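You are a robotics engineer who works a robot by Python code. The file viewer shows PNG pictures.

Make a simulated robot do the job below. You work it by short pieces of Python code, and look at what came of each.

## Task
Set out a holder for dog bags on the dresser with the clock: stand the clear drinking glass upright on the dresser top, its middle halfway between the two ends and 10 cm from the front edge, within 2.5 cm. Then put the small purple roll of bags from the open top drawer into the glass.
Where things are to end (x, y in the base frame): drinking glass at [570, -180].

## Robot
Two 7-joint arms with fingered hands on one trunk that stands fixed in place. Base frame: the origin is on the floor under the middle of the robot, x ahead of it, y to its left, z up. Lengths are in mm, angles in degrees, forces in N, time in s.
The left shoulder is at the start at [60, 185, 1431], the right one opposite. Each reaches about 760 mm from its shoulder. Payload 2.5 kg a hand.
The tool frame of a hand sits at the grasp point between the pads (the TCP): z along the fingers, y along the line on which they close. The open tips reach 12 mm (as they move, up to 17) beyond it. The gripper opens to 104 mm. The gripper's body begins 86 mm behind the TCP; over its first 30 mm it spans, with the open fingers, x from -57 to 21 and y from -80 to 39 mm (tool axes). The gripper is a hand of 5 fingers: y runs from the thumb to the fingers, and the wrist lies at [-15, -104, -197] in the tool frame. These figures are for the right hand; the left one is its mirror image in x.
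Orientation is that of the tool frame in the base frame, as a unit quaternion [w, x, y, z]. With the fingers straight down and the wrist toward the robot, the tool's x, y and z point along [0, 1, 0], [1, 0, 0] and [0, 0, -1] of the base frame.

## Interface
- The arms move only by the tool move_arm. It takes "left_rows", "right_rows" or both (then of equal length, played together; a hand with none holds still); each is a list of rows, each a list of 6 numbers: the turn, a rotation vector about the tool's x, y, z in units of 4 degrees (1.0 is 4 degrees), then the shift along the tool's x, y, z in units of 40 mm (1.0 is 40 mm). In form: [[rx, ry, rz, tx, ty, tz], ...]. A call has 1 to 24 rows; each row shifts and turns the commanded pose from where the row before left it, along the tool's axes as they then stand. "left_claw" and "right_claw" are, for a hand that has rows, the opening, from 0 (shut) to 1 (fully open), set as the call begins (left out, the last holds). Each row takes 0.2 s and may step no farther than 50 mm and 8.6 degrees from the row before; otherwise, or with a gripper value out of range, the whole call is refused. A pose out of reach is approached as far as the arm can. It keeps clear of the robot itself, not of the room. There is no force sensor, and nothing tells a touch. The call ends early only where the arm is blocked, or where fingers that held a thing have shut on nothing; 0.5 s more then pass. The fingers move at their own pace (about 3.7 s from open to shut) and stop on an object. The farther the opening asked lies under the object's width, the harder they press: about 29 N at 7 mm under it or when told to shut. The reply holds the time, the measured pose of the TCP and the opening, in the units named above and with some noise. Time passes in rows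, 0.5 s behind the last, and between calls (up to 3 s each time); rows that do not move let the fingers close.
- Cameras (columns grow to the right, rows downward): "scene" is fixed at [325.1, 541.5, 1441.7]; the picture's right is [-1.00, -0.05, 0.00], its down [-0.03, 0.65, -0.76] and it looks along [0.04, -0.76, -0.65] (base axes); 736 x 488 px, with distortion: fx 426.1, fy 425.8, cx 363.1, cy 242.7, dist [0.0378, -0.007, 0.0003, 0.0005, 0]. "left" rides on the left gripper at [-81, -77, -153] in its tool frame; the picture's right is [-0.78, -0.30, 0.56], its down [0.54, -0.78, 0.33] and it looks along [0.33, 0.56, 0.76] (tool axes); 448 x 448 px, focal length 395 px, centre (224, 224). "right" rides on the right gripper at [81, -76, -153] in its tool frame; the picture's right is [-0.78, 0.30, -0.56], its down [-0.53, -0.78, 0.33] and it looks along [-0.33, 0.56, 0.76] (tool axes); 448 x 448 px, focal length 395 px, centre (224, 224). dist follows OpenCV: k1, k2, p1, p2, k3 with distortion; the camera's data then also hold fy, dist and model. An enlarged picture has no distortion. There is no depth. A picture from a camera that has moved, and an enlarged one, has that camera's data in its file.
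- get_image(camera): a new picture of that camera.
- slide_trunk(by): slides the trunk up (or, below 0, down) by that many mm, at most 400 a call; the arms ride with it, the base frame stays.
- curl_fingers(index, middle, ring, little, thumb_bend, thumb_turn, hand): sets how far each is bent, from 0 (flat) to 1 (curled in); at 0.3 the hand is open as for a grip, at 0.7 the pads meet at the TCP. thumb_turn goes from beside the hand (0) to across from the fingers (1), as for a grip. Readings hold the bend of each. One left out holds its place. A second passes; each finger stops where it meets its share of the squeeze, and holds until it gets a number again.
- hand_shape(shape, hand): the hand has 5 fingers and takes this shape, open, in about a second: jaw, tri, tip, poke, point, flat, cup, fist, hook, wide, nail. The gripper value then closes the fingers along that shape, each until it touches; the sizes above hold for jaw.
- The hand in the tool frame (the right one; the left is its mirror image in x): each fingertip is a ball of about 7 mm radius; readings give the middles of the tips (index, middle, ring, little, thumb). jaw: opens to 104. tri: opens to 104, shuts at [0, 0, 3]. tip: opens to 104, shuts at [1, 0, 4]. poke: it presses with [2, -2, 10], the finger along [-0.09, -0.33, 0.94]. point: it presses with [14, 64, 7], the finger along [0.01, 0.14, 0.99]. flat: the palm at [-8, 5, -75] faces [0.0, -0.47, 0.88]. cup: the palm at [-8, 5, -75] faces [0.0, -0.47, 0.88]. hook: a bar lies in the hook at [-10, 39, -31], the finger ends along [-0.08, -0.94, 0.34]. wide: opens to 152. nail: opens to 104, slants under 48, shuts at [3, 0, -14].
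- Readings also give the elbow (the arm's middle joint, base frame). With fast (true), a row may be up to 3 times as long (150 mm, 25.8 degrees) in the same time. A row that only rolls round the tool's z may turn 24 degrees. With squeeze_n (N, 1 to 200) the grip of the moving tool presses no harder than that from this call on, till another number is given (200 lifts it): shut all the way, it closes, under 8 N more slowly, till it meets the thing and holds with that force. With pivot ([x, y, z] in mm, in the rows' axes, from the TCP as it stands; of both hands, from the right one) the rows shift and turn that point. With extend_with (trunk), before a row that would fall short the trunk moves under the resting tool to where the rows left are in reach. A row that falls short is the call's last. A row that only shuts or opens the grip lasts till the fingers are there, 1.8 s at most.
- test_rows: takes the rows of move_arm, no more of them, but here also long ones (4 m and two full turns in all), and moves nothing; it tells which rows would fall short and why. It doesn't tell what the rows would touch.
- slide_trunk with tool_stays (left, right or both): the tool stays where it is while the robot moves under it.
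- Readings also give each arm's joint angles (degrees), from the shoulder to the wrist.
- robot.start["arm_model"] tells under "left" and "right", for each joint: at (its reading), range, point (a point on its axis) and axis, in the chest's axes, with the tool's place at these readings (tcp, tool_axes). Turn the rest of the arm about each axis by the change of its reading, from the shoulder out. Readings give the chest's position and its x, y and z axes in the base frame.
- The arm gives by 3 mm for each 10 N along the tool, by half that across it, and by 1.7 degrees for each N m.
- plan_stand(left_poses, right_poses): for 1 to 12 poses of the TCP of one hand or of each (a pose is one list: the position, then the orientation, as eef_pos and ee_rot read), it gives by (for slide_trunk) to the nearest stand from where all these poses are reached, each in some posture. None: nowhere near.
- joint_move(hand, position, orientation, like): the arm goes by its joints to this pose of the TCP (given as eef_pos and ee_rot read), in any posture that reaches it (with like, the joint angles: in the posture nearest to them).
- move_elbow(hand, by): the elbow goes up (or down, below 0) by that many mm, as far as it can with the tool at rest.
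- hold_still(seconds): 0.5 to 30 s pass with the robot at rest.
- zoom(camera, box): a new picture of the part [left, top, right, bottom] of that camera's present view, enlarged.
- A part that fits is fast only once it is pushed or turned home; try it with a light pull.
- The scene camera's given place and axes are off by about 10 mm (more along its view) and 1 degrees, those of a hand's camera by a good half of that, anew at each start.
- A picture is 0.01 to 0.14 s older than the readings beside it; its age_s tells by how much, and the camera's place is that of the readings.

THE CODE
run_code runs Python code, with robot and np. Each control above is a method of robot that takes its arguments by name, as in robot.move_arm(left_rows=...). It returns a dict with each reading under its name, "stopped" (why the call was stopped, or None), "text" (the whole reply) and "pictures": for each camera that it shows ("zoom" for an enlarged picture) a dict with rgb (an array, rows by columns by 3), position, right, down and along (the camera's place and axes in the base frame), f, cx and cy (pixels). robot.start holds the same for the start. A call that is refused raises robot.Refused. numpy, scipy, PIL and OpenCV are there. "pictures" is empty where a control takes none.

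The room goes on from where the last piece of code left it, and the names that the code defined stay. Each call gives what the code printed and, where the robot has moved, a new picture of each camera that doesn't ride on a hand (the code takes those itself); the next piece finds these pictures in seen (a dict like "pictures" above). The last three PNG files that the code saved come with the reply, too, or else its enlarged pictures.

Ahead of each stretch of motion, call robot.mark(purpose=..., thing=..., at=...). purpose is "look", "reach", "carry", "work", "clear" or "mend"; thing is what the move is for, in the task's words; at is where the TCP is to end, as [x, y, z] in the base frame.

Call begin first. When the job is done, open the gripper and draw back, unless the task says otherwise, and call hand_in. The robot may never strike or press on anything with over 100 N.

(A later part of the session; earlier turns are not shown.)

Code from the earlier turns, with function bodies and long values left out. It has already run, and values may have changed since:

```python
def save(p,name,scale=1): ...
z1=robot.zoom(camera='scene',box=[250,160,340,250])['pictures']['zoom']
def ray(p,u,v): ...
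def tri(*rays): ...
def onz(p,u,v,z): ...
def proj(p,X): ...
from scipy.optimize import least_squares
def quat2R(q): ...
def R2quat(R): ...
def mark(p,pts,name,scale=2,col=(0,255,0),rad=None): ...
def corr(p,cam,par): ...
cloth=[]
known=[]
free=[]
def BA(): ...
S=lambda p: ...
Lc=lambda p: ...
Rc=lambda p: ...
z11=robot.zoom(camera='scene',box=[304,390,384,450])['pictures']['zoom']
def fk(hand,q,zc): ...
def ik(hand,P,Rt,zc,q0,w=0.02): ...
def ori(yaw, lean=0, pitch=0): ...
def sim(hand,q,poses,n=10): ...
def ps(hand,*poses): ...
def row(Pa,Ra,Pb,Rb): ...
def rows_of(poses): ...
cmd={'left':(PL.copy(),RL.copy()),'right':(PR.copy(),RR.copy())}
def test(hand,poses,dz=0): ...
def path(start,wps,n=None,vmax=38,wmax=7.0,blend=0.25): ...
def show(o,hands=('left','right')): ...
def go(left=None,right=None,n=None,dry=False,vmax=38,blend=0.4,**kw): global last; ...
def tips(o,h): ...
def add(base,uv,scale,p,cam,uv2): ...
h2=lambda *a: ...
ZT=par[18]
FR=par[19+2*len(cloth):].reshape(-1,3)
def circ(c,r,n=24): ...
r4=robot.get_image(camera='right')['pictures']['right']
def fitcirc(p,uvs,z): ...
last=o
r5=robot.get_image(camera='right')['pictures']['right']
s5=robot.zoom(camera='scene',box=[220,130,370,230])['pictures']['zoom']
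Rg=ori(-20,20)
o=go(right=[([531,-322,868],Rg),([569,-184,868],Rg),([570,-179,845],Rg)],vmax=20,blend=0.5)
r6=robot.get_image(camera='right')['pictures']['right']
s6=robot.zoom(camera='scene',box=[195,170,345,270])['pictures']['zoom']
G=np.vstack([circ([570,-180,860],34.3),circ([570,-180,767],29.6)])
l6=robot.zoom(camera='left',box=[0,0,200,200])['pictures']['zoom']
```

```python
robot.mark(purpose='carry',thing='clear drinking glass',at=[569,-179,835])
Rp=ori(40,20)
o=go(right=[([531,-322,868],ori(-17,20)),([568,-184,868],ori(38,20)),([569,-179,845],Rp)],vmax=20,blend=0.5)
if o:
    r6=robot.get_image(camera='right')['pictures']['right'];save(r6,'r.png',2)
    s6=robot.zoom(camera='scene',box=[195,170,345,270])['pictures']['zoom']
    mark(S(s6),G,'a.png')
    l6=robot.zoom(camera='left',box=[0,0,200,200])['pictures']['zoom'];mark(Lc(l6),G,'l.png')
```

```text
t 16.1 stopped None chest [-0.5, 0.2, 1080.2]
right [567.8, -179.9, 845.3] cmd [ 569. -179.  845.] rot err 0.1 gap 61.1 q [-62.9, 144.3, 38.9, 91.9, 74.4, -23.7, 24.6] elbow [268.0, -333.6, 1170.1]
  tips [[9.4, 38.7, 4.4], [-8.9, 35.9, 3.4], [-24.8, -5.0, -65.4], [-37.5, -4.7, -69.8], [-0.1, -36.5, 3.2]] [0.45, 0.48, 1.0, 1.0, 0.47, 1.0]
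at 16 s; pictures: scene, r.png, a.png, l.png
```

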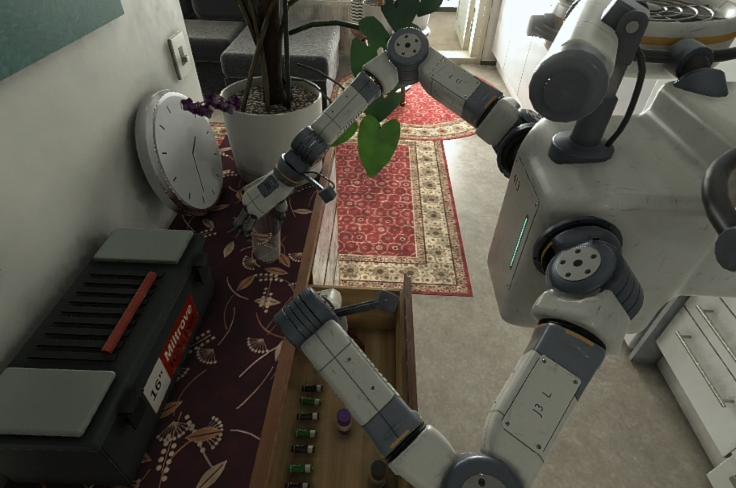

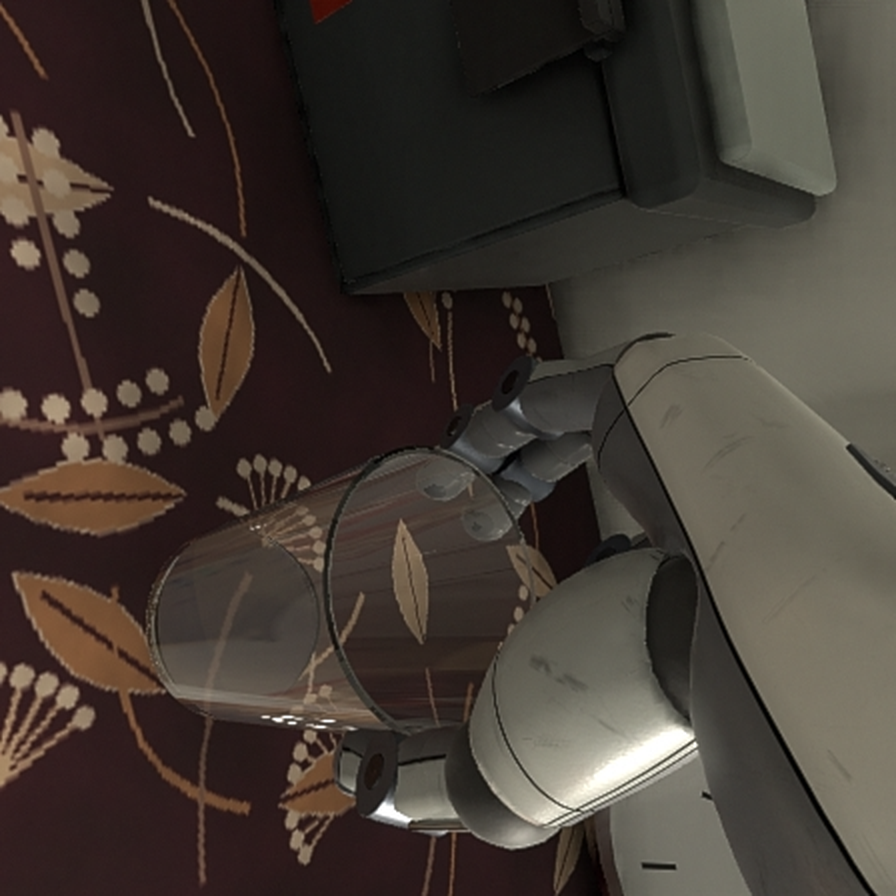

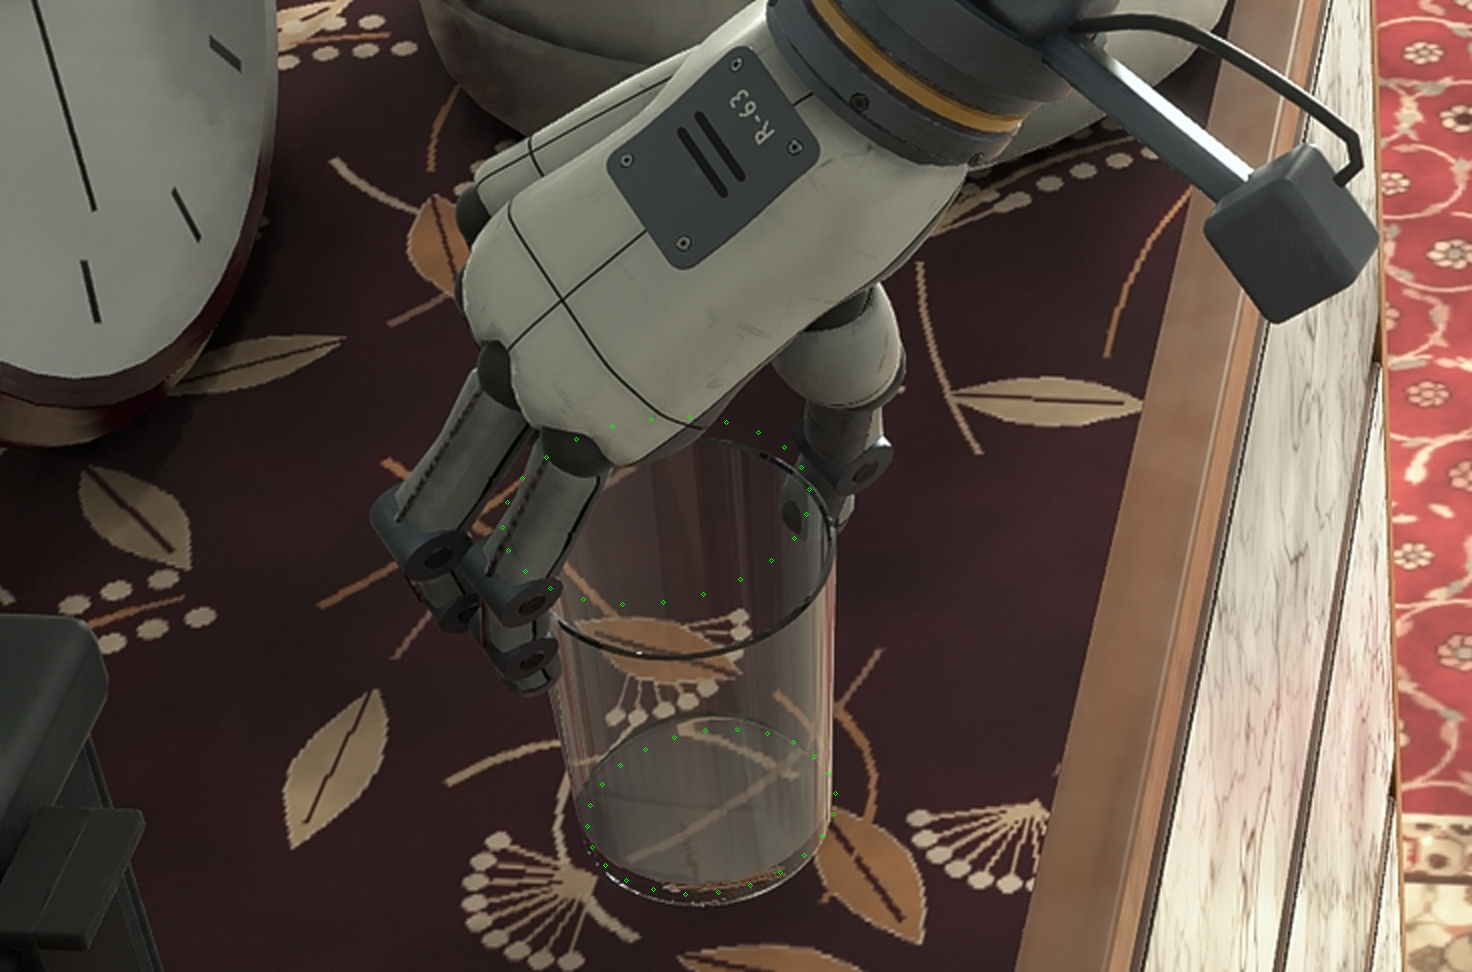

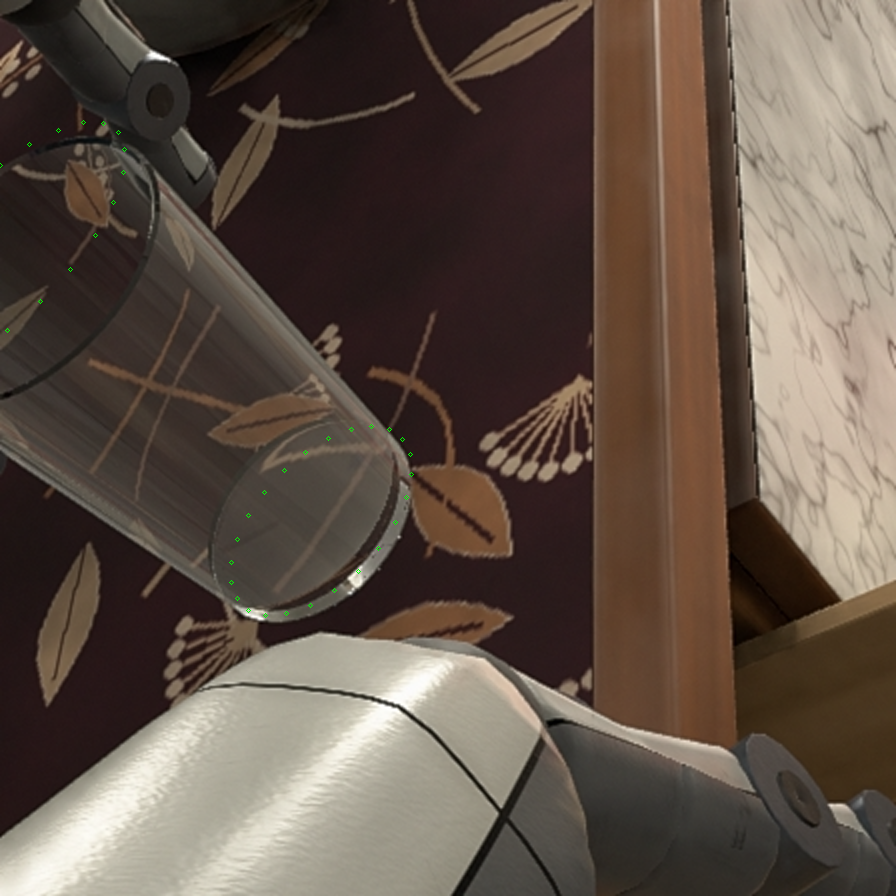

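```python
def fitglass(rimobs,baseobs,x0,H=92.5,r1=33.7,r0=29.6):
    def f(x):
        ax=np.array([x[3],x[4],1.]);ax/=np.linalg.norm(ax);out=[]
        for obs,c,rr,w in((rimobs,x[:3]+H*ax,r1,1),(baseobs,x[:3],r0,.7)):
            for p,uvs in obs:
                for u,v in uvs:
                    o_,d=ray(p,u/2,v/2);X=o_+d*((c-o_)@ax)/(d@ax);out.append(w*(np.linalg.norm(X-c)-rr))
        return out
    so=least_squares(f,x0);x=so.x;ax=np.array([x[3],x[4],1.]);ax/=np.linalg.norm(ax)
    print('base',x[:3],'rim',x[:3]+H*ax,'tilt',np.degrees(np.arccos(ax[2])),'dir',np.degrees(np.arctan2(ax[1],ax[0])),'rms',np.std(so.fun));return x[:3],ax
ro=[(Rc(r6),[(420,449),(370,464),(338,515),(327,590),(335,660),(365,710),(390,729),(470,466),(515,525),(532,590)]),(S(s6),[(710,439),(780,462),(832,525),(815,598),(750,644),(660,657),(590,644),(560,625)]),(Lc(l6),[(100,139),(145,165),(158,210),(130,285),(70,350),(5,396),(30,154)])]
bo=[(Rc(r6),[(147,620),(155,580),(180,548),(152,665),(175,700)]),(S(s6),[(600,868),(650,900),(700,906),(760,893),(810,860)]),(Lc(l6),[(240,612),(280,622),(340,602),(390,555),(411,500)])]
gb,gax=fitglass(ro,bo,[570,-180,767,0,0])
fitglass(ro[:1],bo[:1],[570,-180,767,0,0])
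print('reference, standing:');fitglass([(Rc(r4),[(462,473),(425,495),(397,555),(387,625),(397,690),(428,741),(510,494),(543,550)])],[(Rc(r4),[(150,620),(160,570),(190,533),(156,670),(185,705)])],[530,-329,757,0,0])
```

```text
base [ 570.3 -180.9  766. ] rim [ 561.8 -170.1  857.5] tilt 8.527603437992976 dir 128.13435565301862 rms 1.2967626399831391
base [ 570.5 -181.7  764.9] rim [ 561.1 -170.4  856.2] tilt 9.101945844868219 dir 129.8768321039273 rms 0.44987066386750435
reference, standing:
base [ 530.2 -326.   758.8] rim [ 530.7 -326.6  851.3] tilt 0.5099645750992263 dir -48.655539384881074 rms 0.29983696307769164
at 16 s; pictures: none, as the robot has not moved
```

```python
Rn=ori(40,11)
rel=np.array([570.4,-181.3,765.3])-np.array(last['right_eef_pos'])
Pn=np.array([570,-180,756.0])-Rn@Rp.T@rel;print(Pn)
robot.mark(purpose='carry',thing='clear drinking glass',at=[float(v) for v in Pn])
o=go(right=[(Pn+[0,0,6],Rn),(Pn,Rn)],vmax=6,n=4)
if o:
    r7=robot.get_image(camera='right')['pictures']['right']
    G=np.vstack([circ([570,-180,850],34.3),circ([570,-180,757],29.6)]);mark(Rc(r7),G,'r.png')
    s7=robot.zoom(camera='scene',box=[195,170,345,270])['pictures']['zoom']
    mark(S(s7),G,'a.png')
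    l7=robot.zoom(camera='left',box=[0,0,200,200])['pictures']['zoom'];mark(Lc(l7),G,'l.png')
```

```text
[ 575.5 -188.2  835.4]
t 17.2 stopped None chest [-0.9, 0.2, 1080.6]
right [575.5, -188.9, 839.4] cmd [ 575.5 -188.2  835.4] rot err 0.3 gap 60.9 q [-66.2, 143.5, 39.5, 81.9, 112.1, -21.6, -10.1] elbow [270.8, -334.2, 1157.6]
  tips [[9.4, 38.7, 4.4], [-8.9, 36.9, 3.7], [-25.2, -3.4, -64.6], [-37.5, -4.7, -69.8], [-1.4, -36.6, 3.5]] [0.45, 0.47, 1.0, 1.0, 0.47, 1.0]
at 17 s; pictures: scene, r.png, a.png, l.png
```

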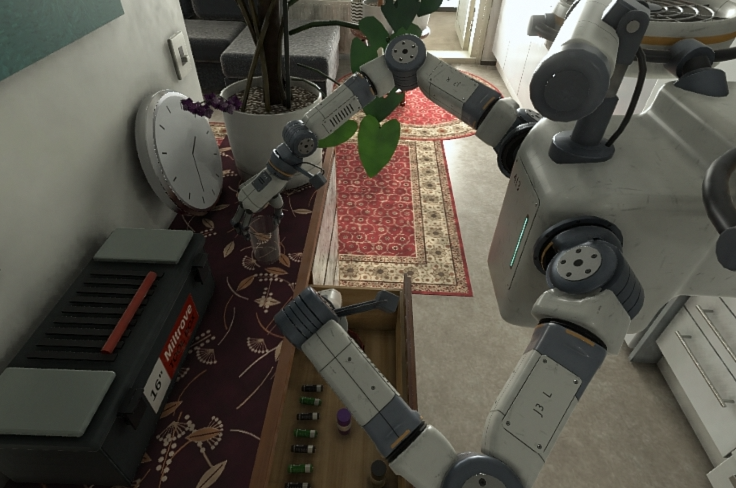

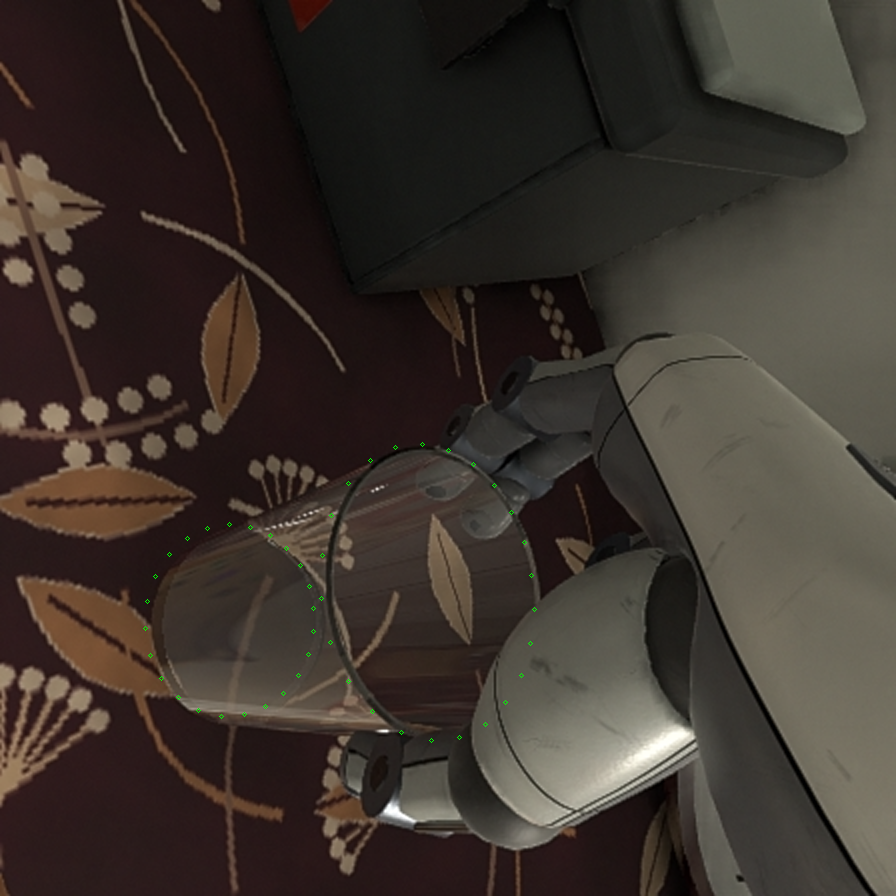

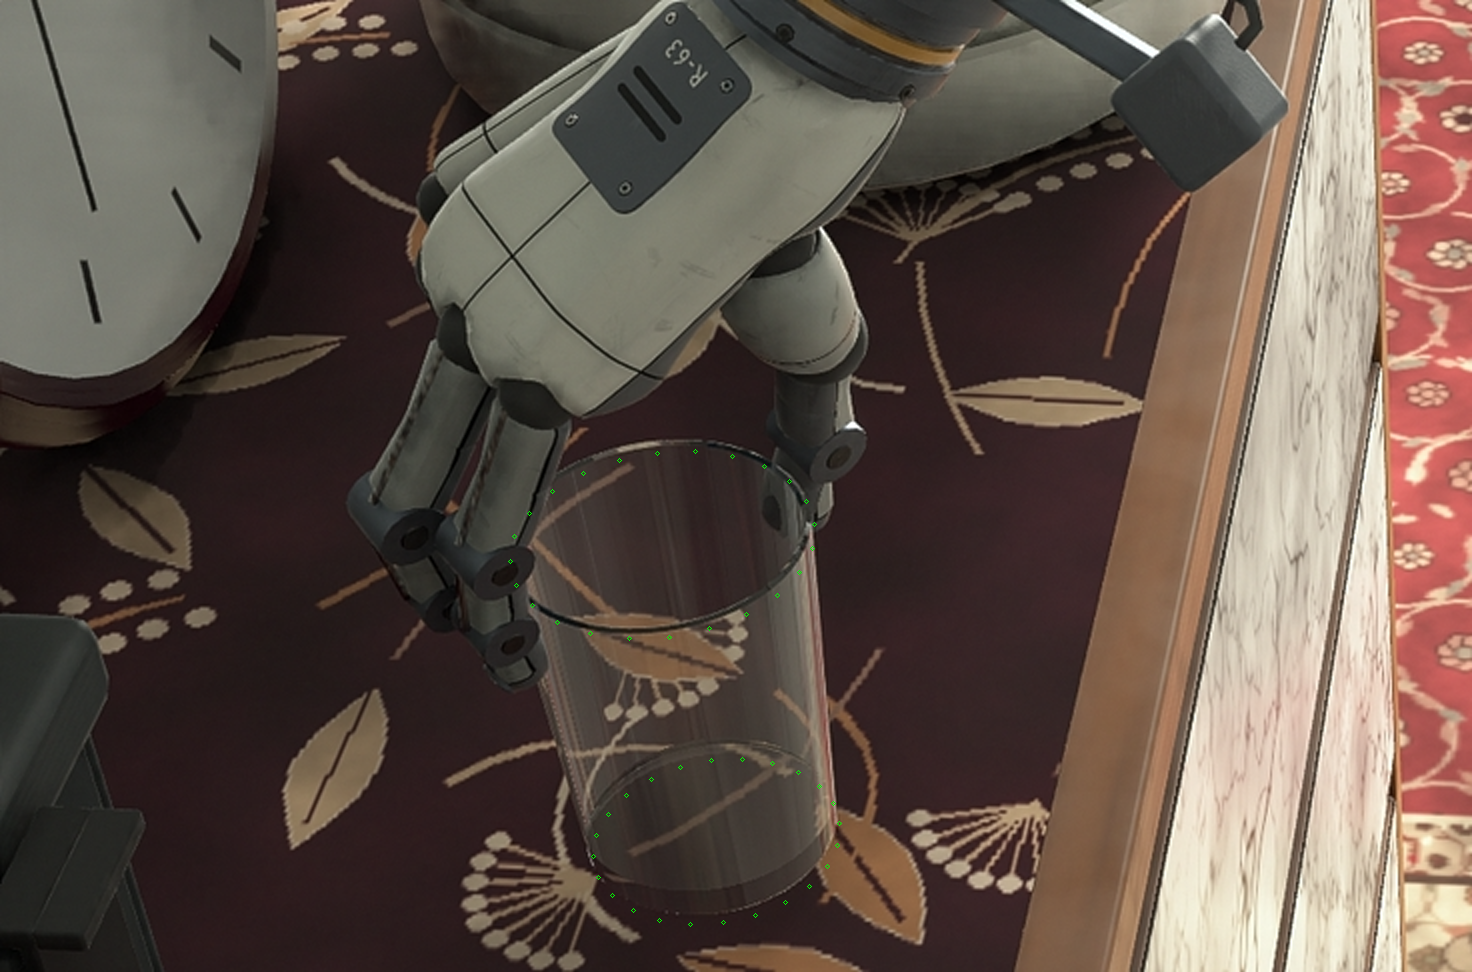

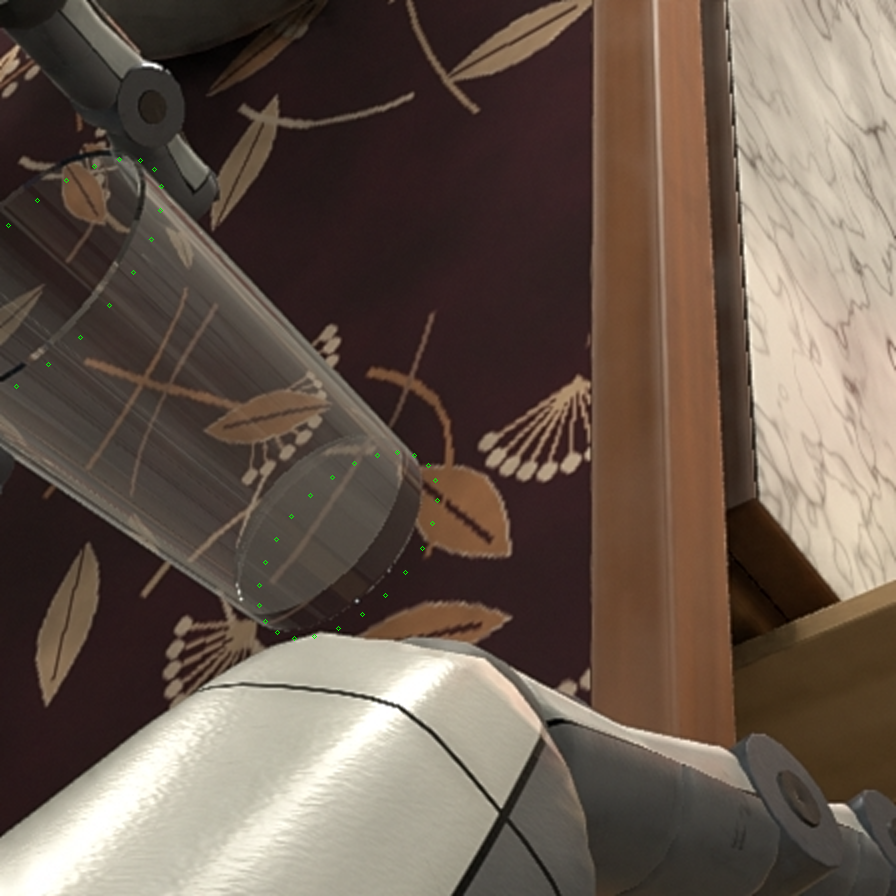

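```python
robot.mark(purpose='clear',thing='clear drinking glass',at=[345,-255,905])
wp=[([570,-184,892],Rn),([345,-255,905],ori(20,11))]
go(right=wp,dry=True)
o=robot.move_arm(right_rows=[[0]*6],right_claw=0.95);last=o;show(o,['right'])
r8=robot.get_image(camera='right')['pictures']['right'];mark(Rc(r8),G,'r.png')
if o['right_finger_gap']>88:
    o=go(right=wp,blend=0.45)
s8=robot.zoom(camera='scene',box=[195,170,345,270])['pictures']['zoom'];mark(S(s8),G,'a.png')
l8=robot.zoom(camera='left',box=[270,280,438,448])['pictures']['zoom'];save(l8,'l.png',2)
```

```text
10 rows: right hand would fall short: row 10 (row 10: joint 4 at its end (1 is at the shoulder); short by 4.0 mm and 0.0 degrees; the last pose is in reach with the trunk moved by -50.0 mm; with extend_with the robot looks for a place from which the rows are in reach)
right fingertips at the last pose, as now bent (base frame): [[379.0, -234.0, 900.0], [383.0, -251.0, 904.0], [345.0, -268.0, 974.0], [348.0, -279.0, 982.0], [310.0, -269.0, 903.0]]
t 18.7 stopped None chest [-0.7, 0.2, 1080.5]
right [574.6, -187.6, 836.3] cmd [ 575.5 -188.2  835.4] rot err 0.1 gap 97.0 q [-66.4, 143.6, 39.4, 82.0, 111.8, -21.4, -9.8] elbow [270.8, -334.2, 1157.6]
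  tips [[8.6, 52.7, 4.6], [-8.9, 56.4, 3.7], [-25.6, -7.4, -56.2], [-36.1, -7.7, -62.3], [0.5, -57.1, 2.2]] [0.33, 0.32, 0.95, 0.97, 0.33, 0.98]
10 rows: right hand would fall short: row 10 (row 10: joint 4 at its end (1 is at the shoulder); short by 4.0 mm and 0.0 degrees; the last pose is in reach with the trunk moved by -50.0 mm; with extend_with the robot looks for a place from which the rows are in reach)
right fingertips at the last pose, as now bent (base frame): [[392.0, -229.0, 899.0], [401.0, -245.0, 904.0], [343.0, -271.0, 966.0], [345.0, -280.0, 974.0], [291.0, -275.0, 904.0]]
at 19 s; pictures: scene, r.png, a.png, l.png
```

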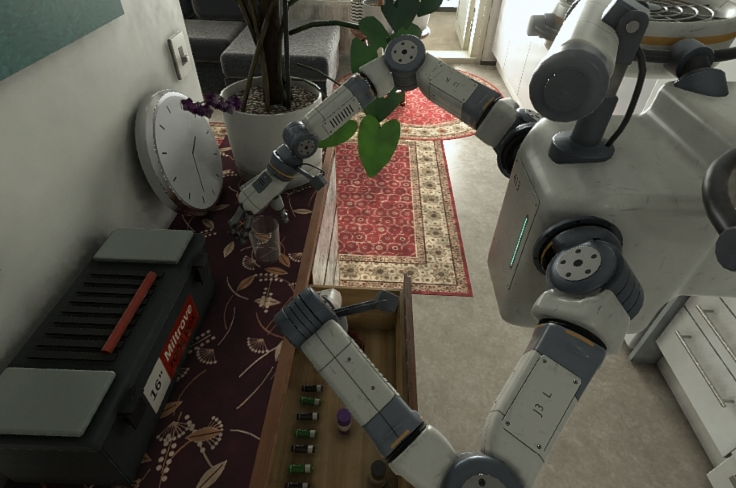

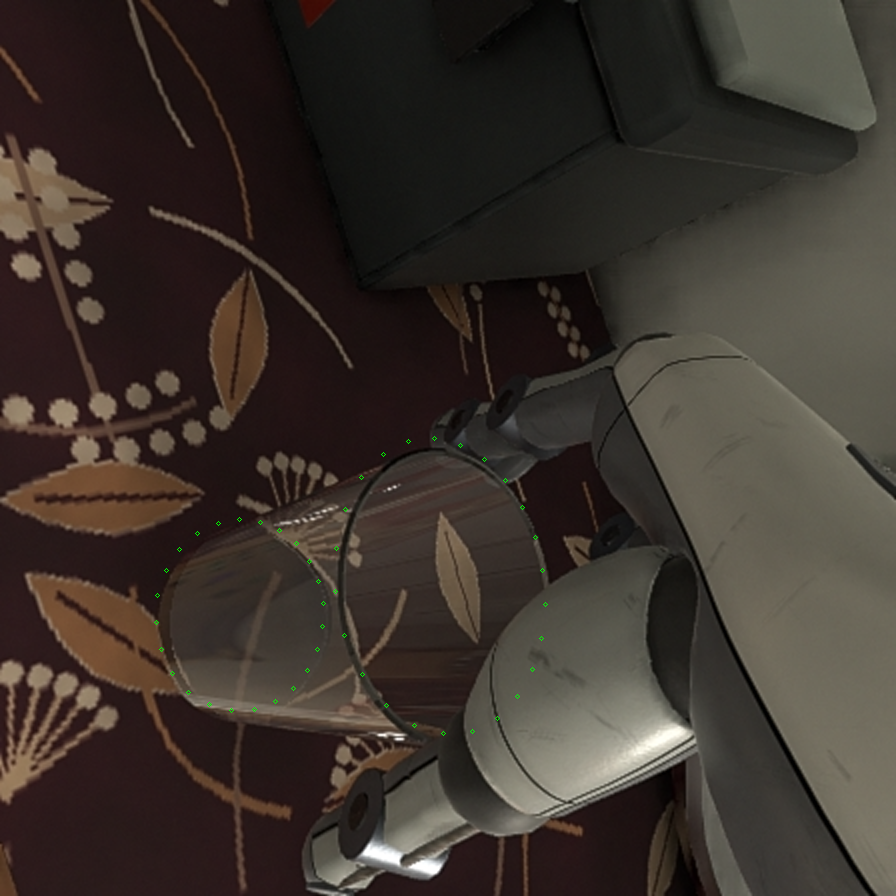

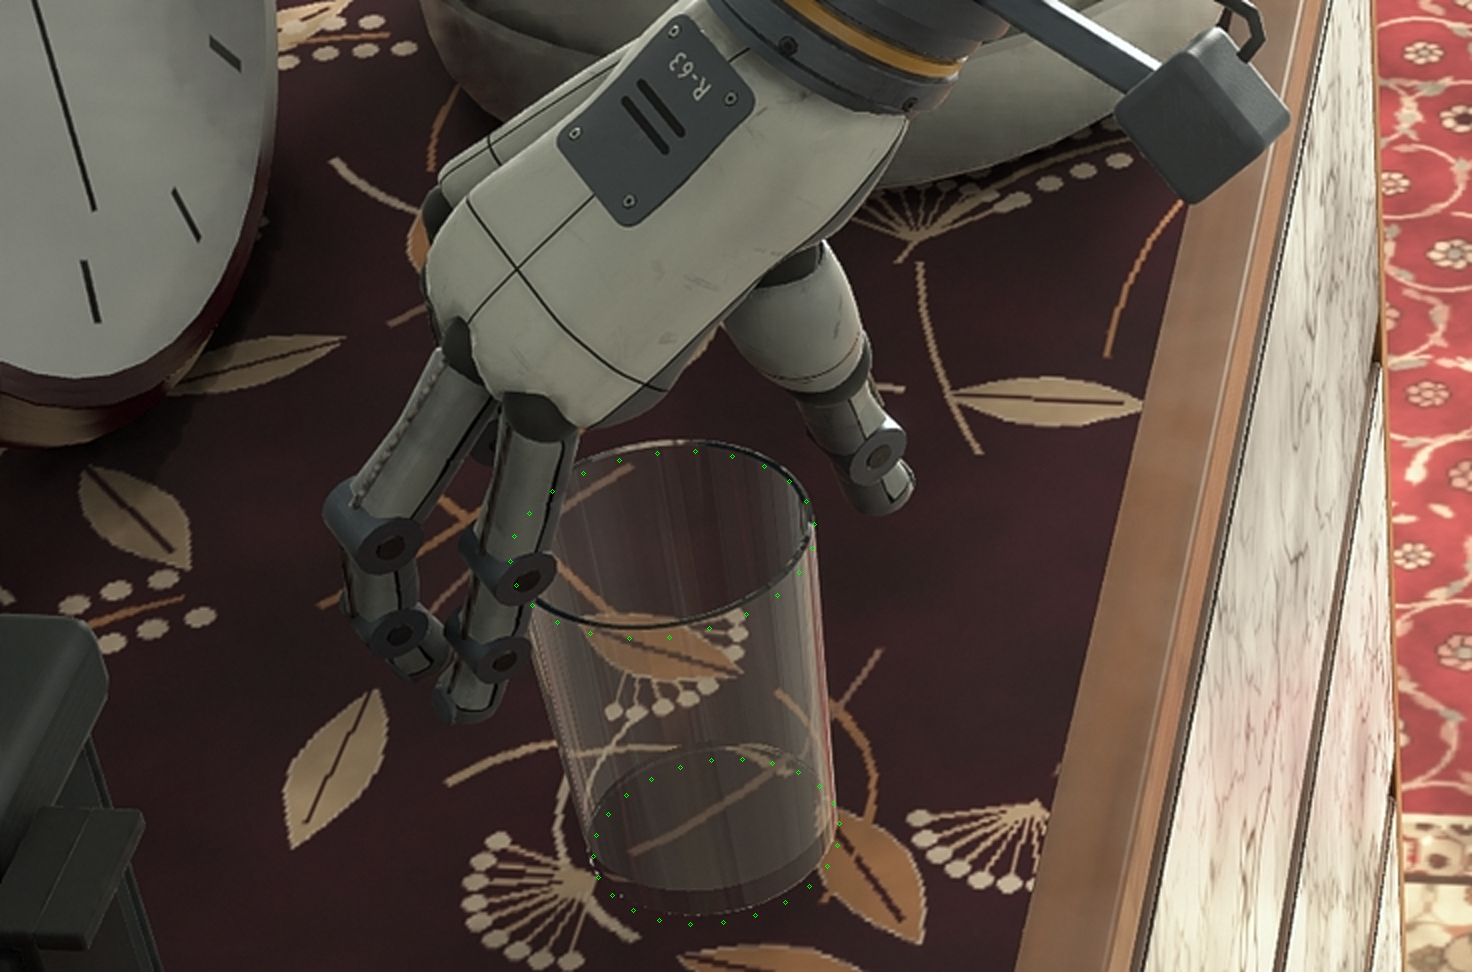

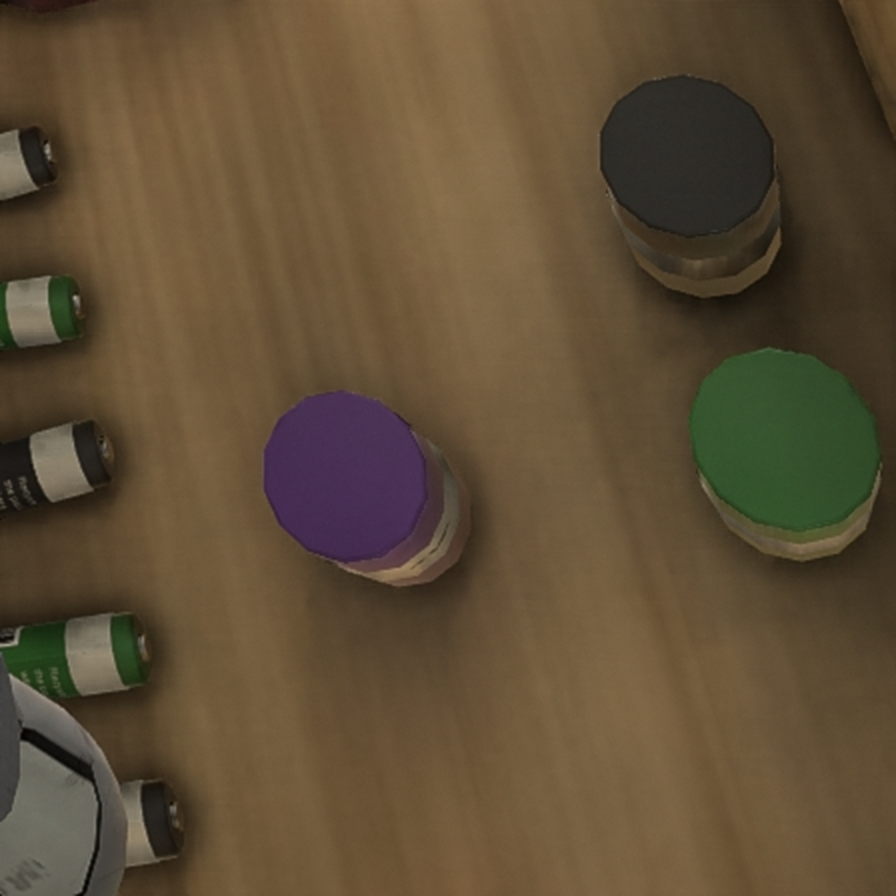

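```python
def test2(L,R):
    return robot.test_rows(left_rows=rows_of([cmd['left']]+L),right_rows=rows_of([cmd['right']]+R))['text'].split('\nleft fing')[0][:260]
Rl=cmd['left'][1]
for end in [([355,-270,905],ori(20,11)),([360,-275,905],ori(0,5)),([345,-275,900],ori(10,5)),([340,-280,890],ori(0,5))]:
    L=[cmd['left'],cmd['left'],([370,115,588],Rl),([370,115,830],Rl),([540,-90,925],ori(-30,10)),([570,-182,925],ori(-15,10)),([570,-182,845],ori(-15,10)),([577,-188,845],ori(-15,10))]
    R=[([570,-184,892],Rn)]+[end]*7
    print(end[0],test2(L,R))
```

```text
[355, -270, 905] every row is in reach
[360, -275, 905] every row is in reach
[345, -275, 900] right hand would fall short: row 2 (row 2: the arm would meet the robot's body; short by 22.0 mm and 3.0 degrees; another posture of the arm reaches the last pose; with extend_with the robot looks for a place from which the rows are in reach)
[340, -280, 890] right hand would fall short: row 2 (row 2: the arm would meet the robot's body; short by 11.0 mm and 2.0 degrees; the last pose is in reach with the trunk moved by -50.0 mm; with extend_with the robot looks for a place from which the rows are in reach)
at 19 s; pictures: scene
```

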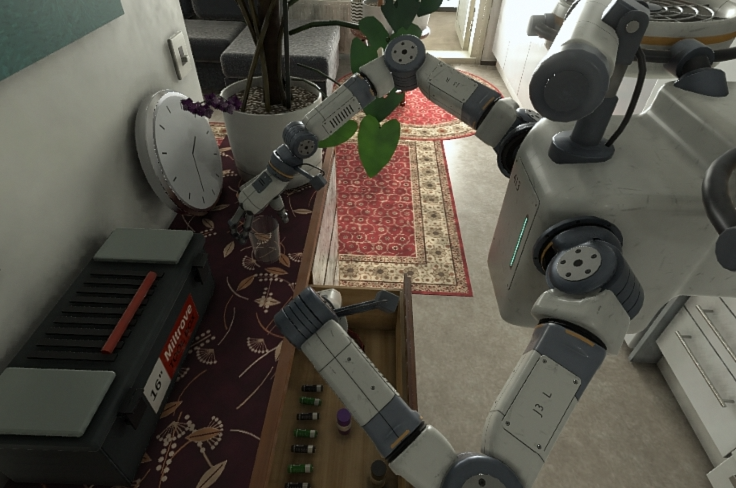

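```python
robot.mark(purpose='clear',thing='clear drinking glass',at=[360,-272,905])
o=go(right=[([570,-184,892],Rn),([360,-272,905],ori(15,11))],blend=0.45)
if o:
    s9=robot.zoom(camera='scene',box=[195,170,345,270])['pictures']['zoom'];mark(S(s9),G,'a.png')
    l9=robot.zoom(camera='left',box=[0,0,200,200])['pictures']['zoom']
    r9=robot.get_image(camera='right')['pictures']['right'];mark(Rc(r9),G,'r.png')
    print('edge',[onz(Lc(l9),u/2,v/2,ZT) for u,v in[(660,10),(668,700)]])
    robot.mark(purpose='reach',thing='small purple roll of bags',at=[370,115,588])
    o=robot.hand_shape(shape='tri',hand='left')
    o=go(left=[([369,115,628],Rl)],left_claw=0.6,vmax=32)
    l10=robot.get_image(camera='left')['pictures']['left'];mark(Lc(l10),np.vstack([circ(FR[0],14.4,12),circ(FR[0]-[0,0,60],14.4,12),tips(o,'left')[[0,1,4]]]),'l.png')
```

```text
t 21.2 stopped None chest [0.1, -0.6, 1080.6]
right [359.3, -270.8, 906.1] cmd [ 360. -272.  905.] rot err 0.6 gap 97.3 q [14.4, 108.3, -16.2, 141.4, 66.7, -50.8, 42.5] elbow [57.7, -442.3, 1163.8]
  tips [[8.6, 52.7, 4.6], [-8.9, 56.4, 3.7], [-25.2, -7.1, -54.6], [-37.2, -7.5, -62.6], [0.5, -57.1, 2.2]] [0.33, 0.32, 0.95, 0.96, 0.33, 0.98]
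edge [array([ 470.5, -340.5,  756.2]), array([472.8, -83.5, 756.2])]
t 24.4 stopped None chest [0.2, -0.6, 1080.6]
left [369.9, 117.1, 630.0] cmd [369. 115. 628.] rot err 0.1 gap 62.2 q [29.6, 40.4, -53.3, 82.0, 86.8, -59.8, -57.5] elbow [177.3, 349.6, 899.0]
  tips [[-9.6, 37.7, 3.9], [7.7, 39.3, 3.6], [25.0, -7.2, -54.8], [35.2, -8.2, -61.6], [0.6, -38.7, 3.0]] [0.46, 0.46, 0.95, 0.96, 0.46, 0.99]
at 24 s; pictures: scene, a.png, r.png, l.png
```

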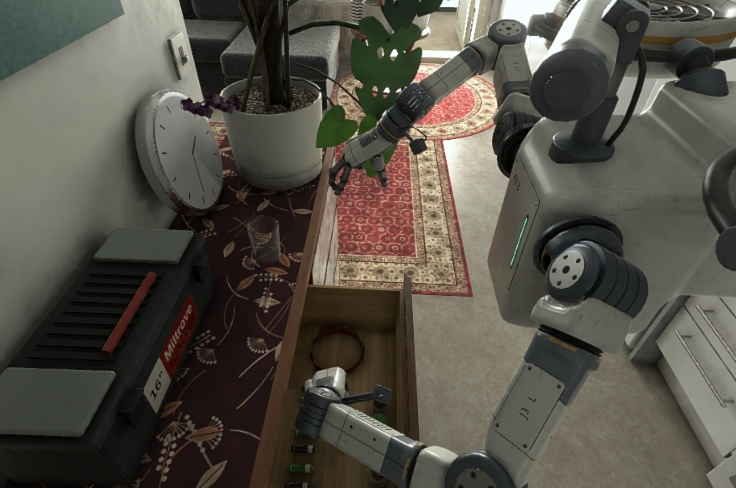

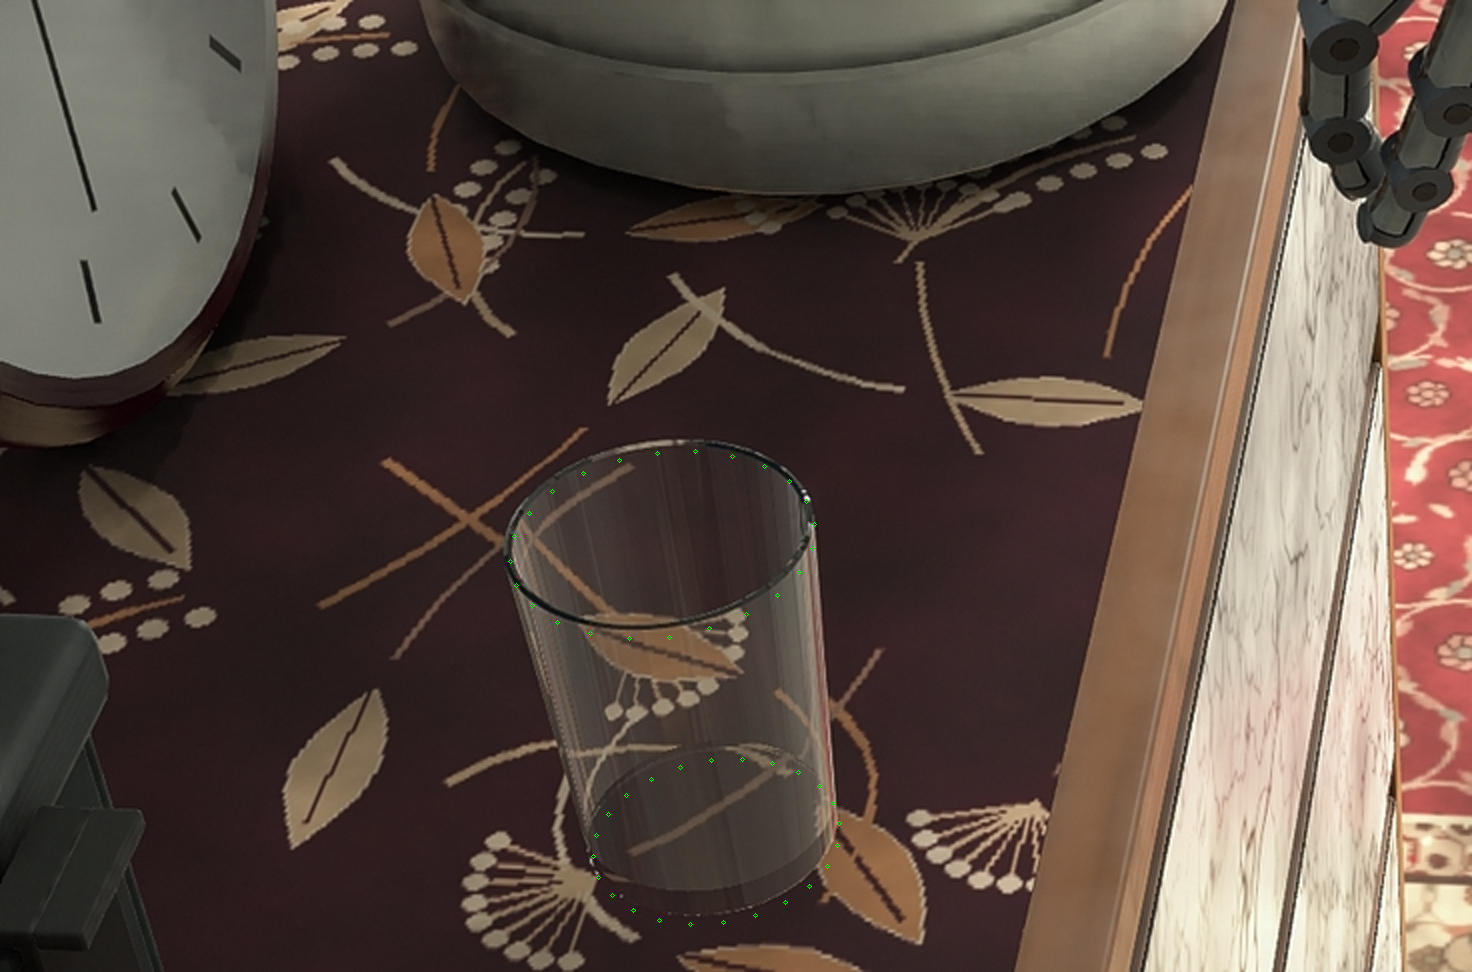

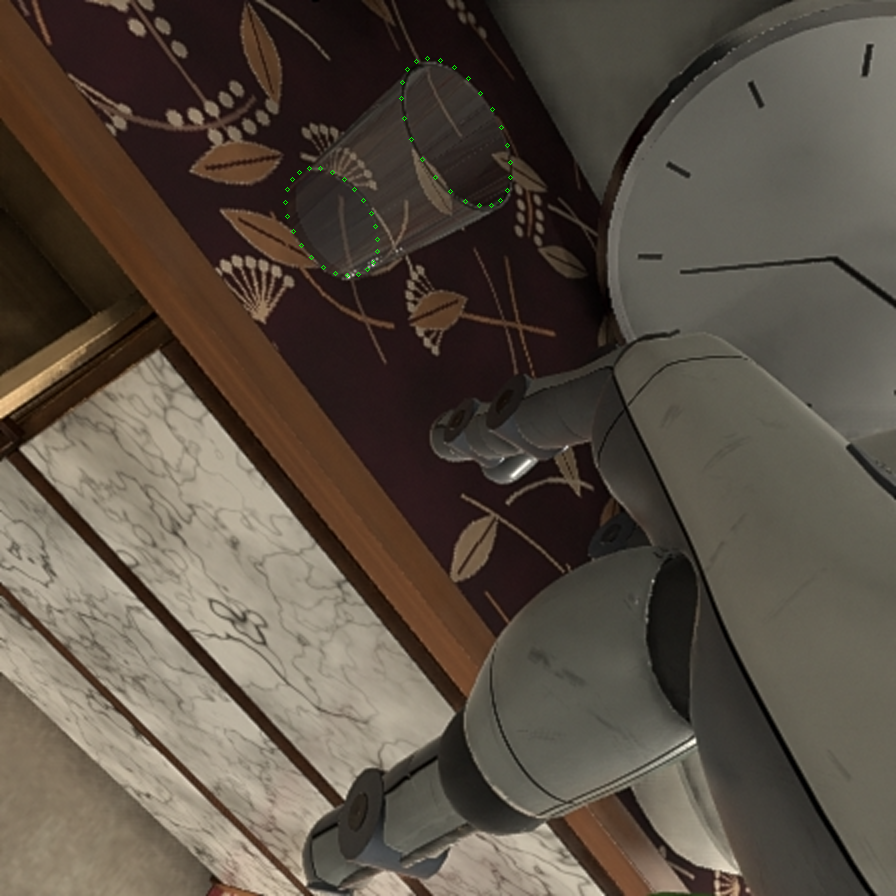

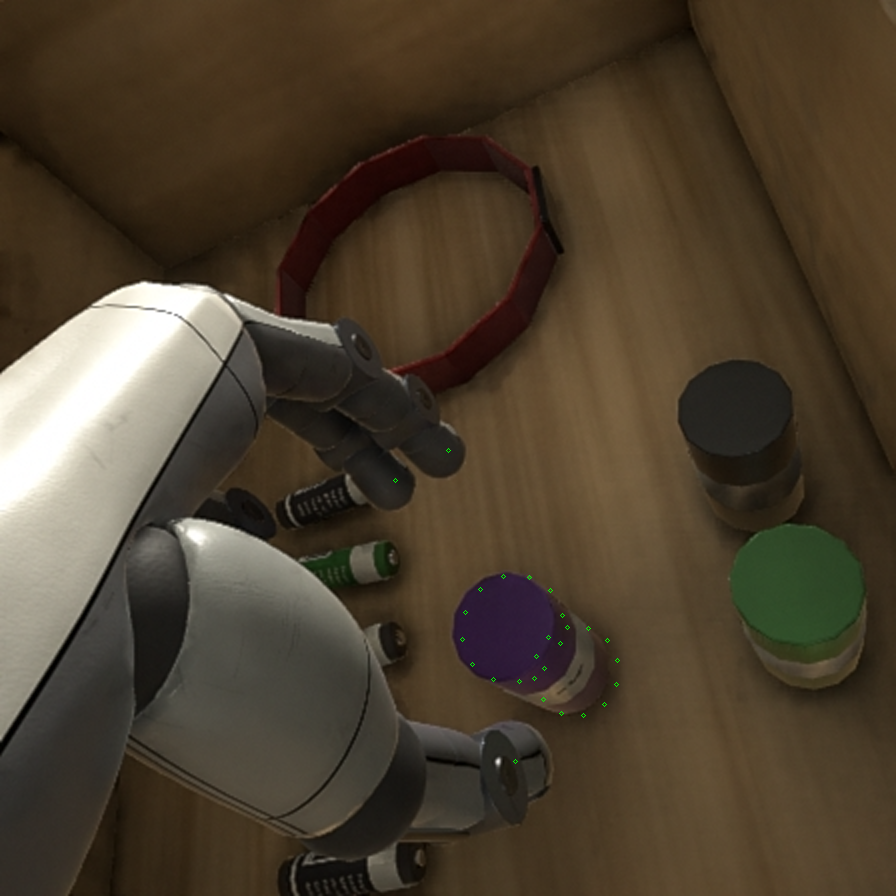

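```python
o10=last
del free[5]
free[0].append((l10,'left',h2(504,628)));free[1].append((l10,'left',h2(797,584)));free[2].append((l10,'left',h2(736,408)))
free[0].append((l8,'left',h2(345,477)));free[1].append((l8,'left',h2(785,439)));free[2].append((l8,'left',h2(688,155)))
T10=tips(o10,'left')
for i,uv in ((0,(440,451)),(1,(390,484))): known.append((l10,'left',h2(*uv),T10[i],1.2))
par=BA();ZT=par[18];FR=par[19+2*len(cloth):].reshape(-1,3);print(FR)
top=[(505,573),(535,585),(553,620),(547,660),(510,683),(472,668),(453,630),(468,590)]
for z in (590,595,600,605): print(z,fitcirc(Lc(l10),top,z),fitcirc(Lc(l8),[(340,391),(395,410),(427,470),(410,538),(350,562),(290,538),(264,475),(285,415)],z),fitcirc(S(z11),[(735,295),(820,330),(852,405),(820,482),(735,513),(650,480),(617,405),(650,330)],z))
print(tri(ray(Lc(l10),252,314),ray(S(z11),735/2,404/2)))
mark(Lc(l10),np.vstack([circ(FR[0],14.4,12),circ(FR[0]-[0,0,60],14.4,12),T10[[0,1,4]]]),'l.png')
```

```text
par [[-0.41, 0.78, -0.3, 3.05, 1.73, -10.95], [-0.3, -0.22, 0.07, 1.04, 0.33, 0.68], [0.38, 0.19, -0.43, 2.77, -5.36, -13.22]] z 757.1169363248014 +- 1.057263024063861 max res 17.92246406562977 rms 1.74185876370464
[[ 369.7  116.9  595.5]
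 [ 296.2  123.3  595.5]
 [ 296.1   73.2  594.4]
 [ 425.9   30.1  546.1]
 [ 242.9 -176.   723.1]]
590 [372.  114.9  15. ] [371.4 115.   15.1] [370.2 113.4  14.7]
595 [370.3 116.4  14.7] [370.6 115.7  14.9] [369.9 115.9  14.6]
600 [368.6 118.   14.3] [369.8 116.4  14.7] [369.6 118.5  14.5]
605 [366.9 119.6  13.9] [369.  117.1  14.5] [369.3 121.   14.5]
(array([369.6, 117.2, 596.7]), [0.31588924278108477, 0.31588924278104524])
at 24 s; pictures: l.png
```

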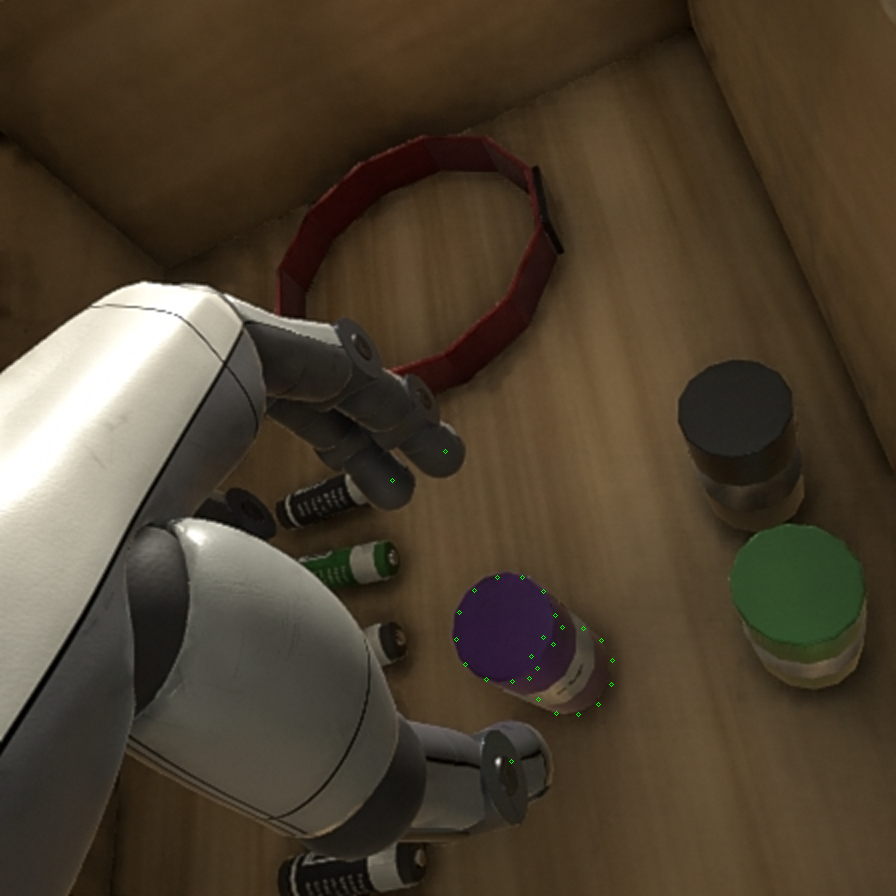

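```python
cloth[:]=[c for c in cloth if c[0][0] is not z1]
par=BA();ZT=par[18];FR=par[19+2*len(cloth):].reshape(-1,3);print(FR[0],fitcirc(Lc(l10),top,FR[0][2]))
c=fitcirc(Lc(l10),top,FR[0][2])
Pg=np.array([c[0]+1.1,c[1]+0.2,FR[0][2]-7])-[0.6,1.2,1.2];print(Pg)
assert np.linalg.norm(Pg-[370,116,588])<6
robot.mark(purpose='reach',thing='small purple roll of bags',at=[float(v) for v in Pg])
o=go(left=[(Pg,Rl)],vmax=18)
l11=robot.get_image(camera='left')['pictures']['left'];mark(Lc(l11),np.vstack([circ([c[0],c[1],FR[0][2]],14.5,12),tips(o,'left')[[0,1,4]]]),'l.png')
```

```text
par [[-0.38, 0.78, -0.29, 3.13, 2.23, -11.01], [-0.3, -0.22, 0.08, 0.98, 0.33, 0.59], [0.32, 0.16, -0.35, 2.75, -5.66, -13.44]] z 757.4026820177689 +- 1.1117896356497385 max res 17.877751221879905 rms 1.8074262851028007
[369.7 116.9 595.6] [370.1 116.6  14.6]
[370.6 115.6 587.4]
t 25.6 stopped None chest [0.2, -0.6, 1080.6]
left [370.2, 117.3, 589.5] cmd [370.6 115.6 587.4] rot err 0.1 gap 62.2 q [28.2, 35.4, -53.6, 71.9, 87.4, -57.5, -65.3] elbow [181.5, 326.2, 885.1]
  tips [[-9.6, 37.7, 3.9], [7.7, 39.3, 3.6], [25.0, -7.2, -54.8], [35.2, -8.2, -61.6], [0.6, -38.7, 3.0]] [0.46, 0.46, 0.95, 0.96, 0.46, 0.99]
at 26 s; pictures: scene, l.png
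```

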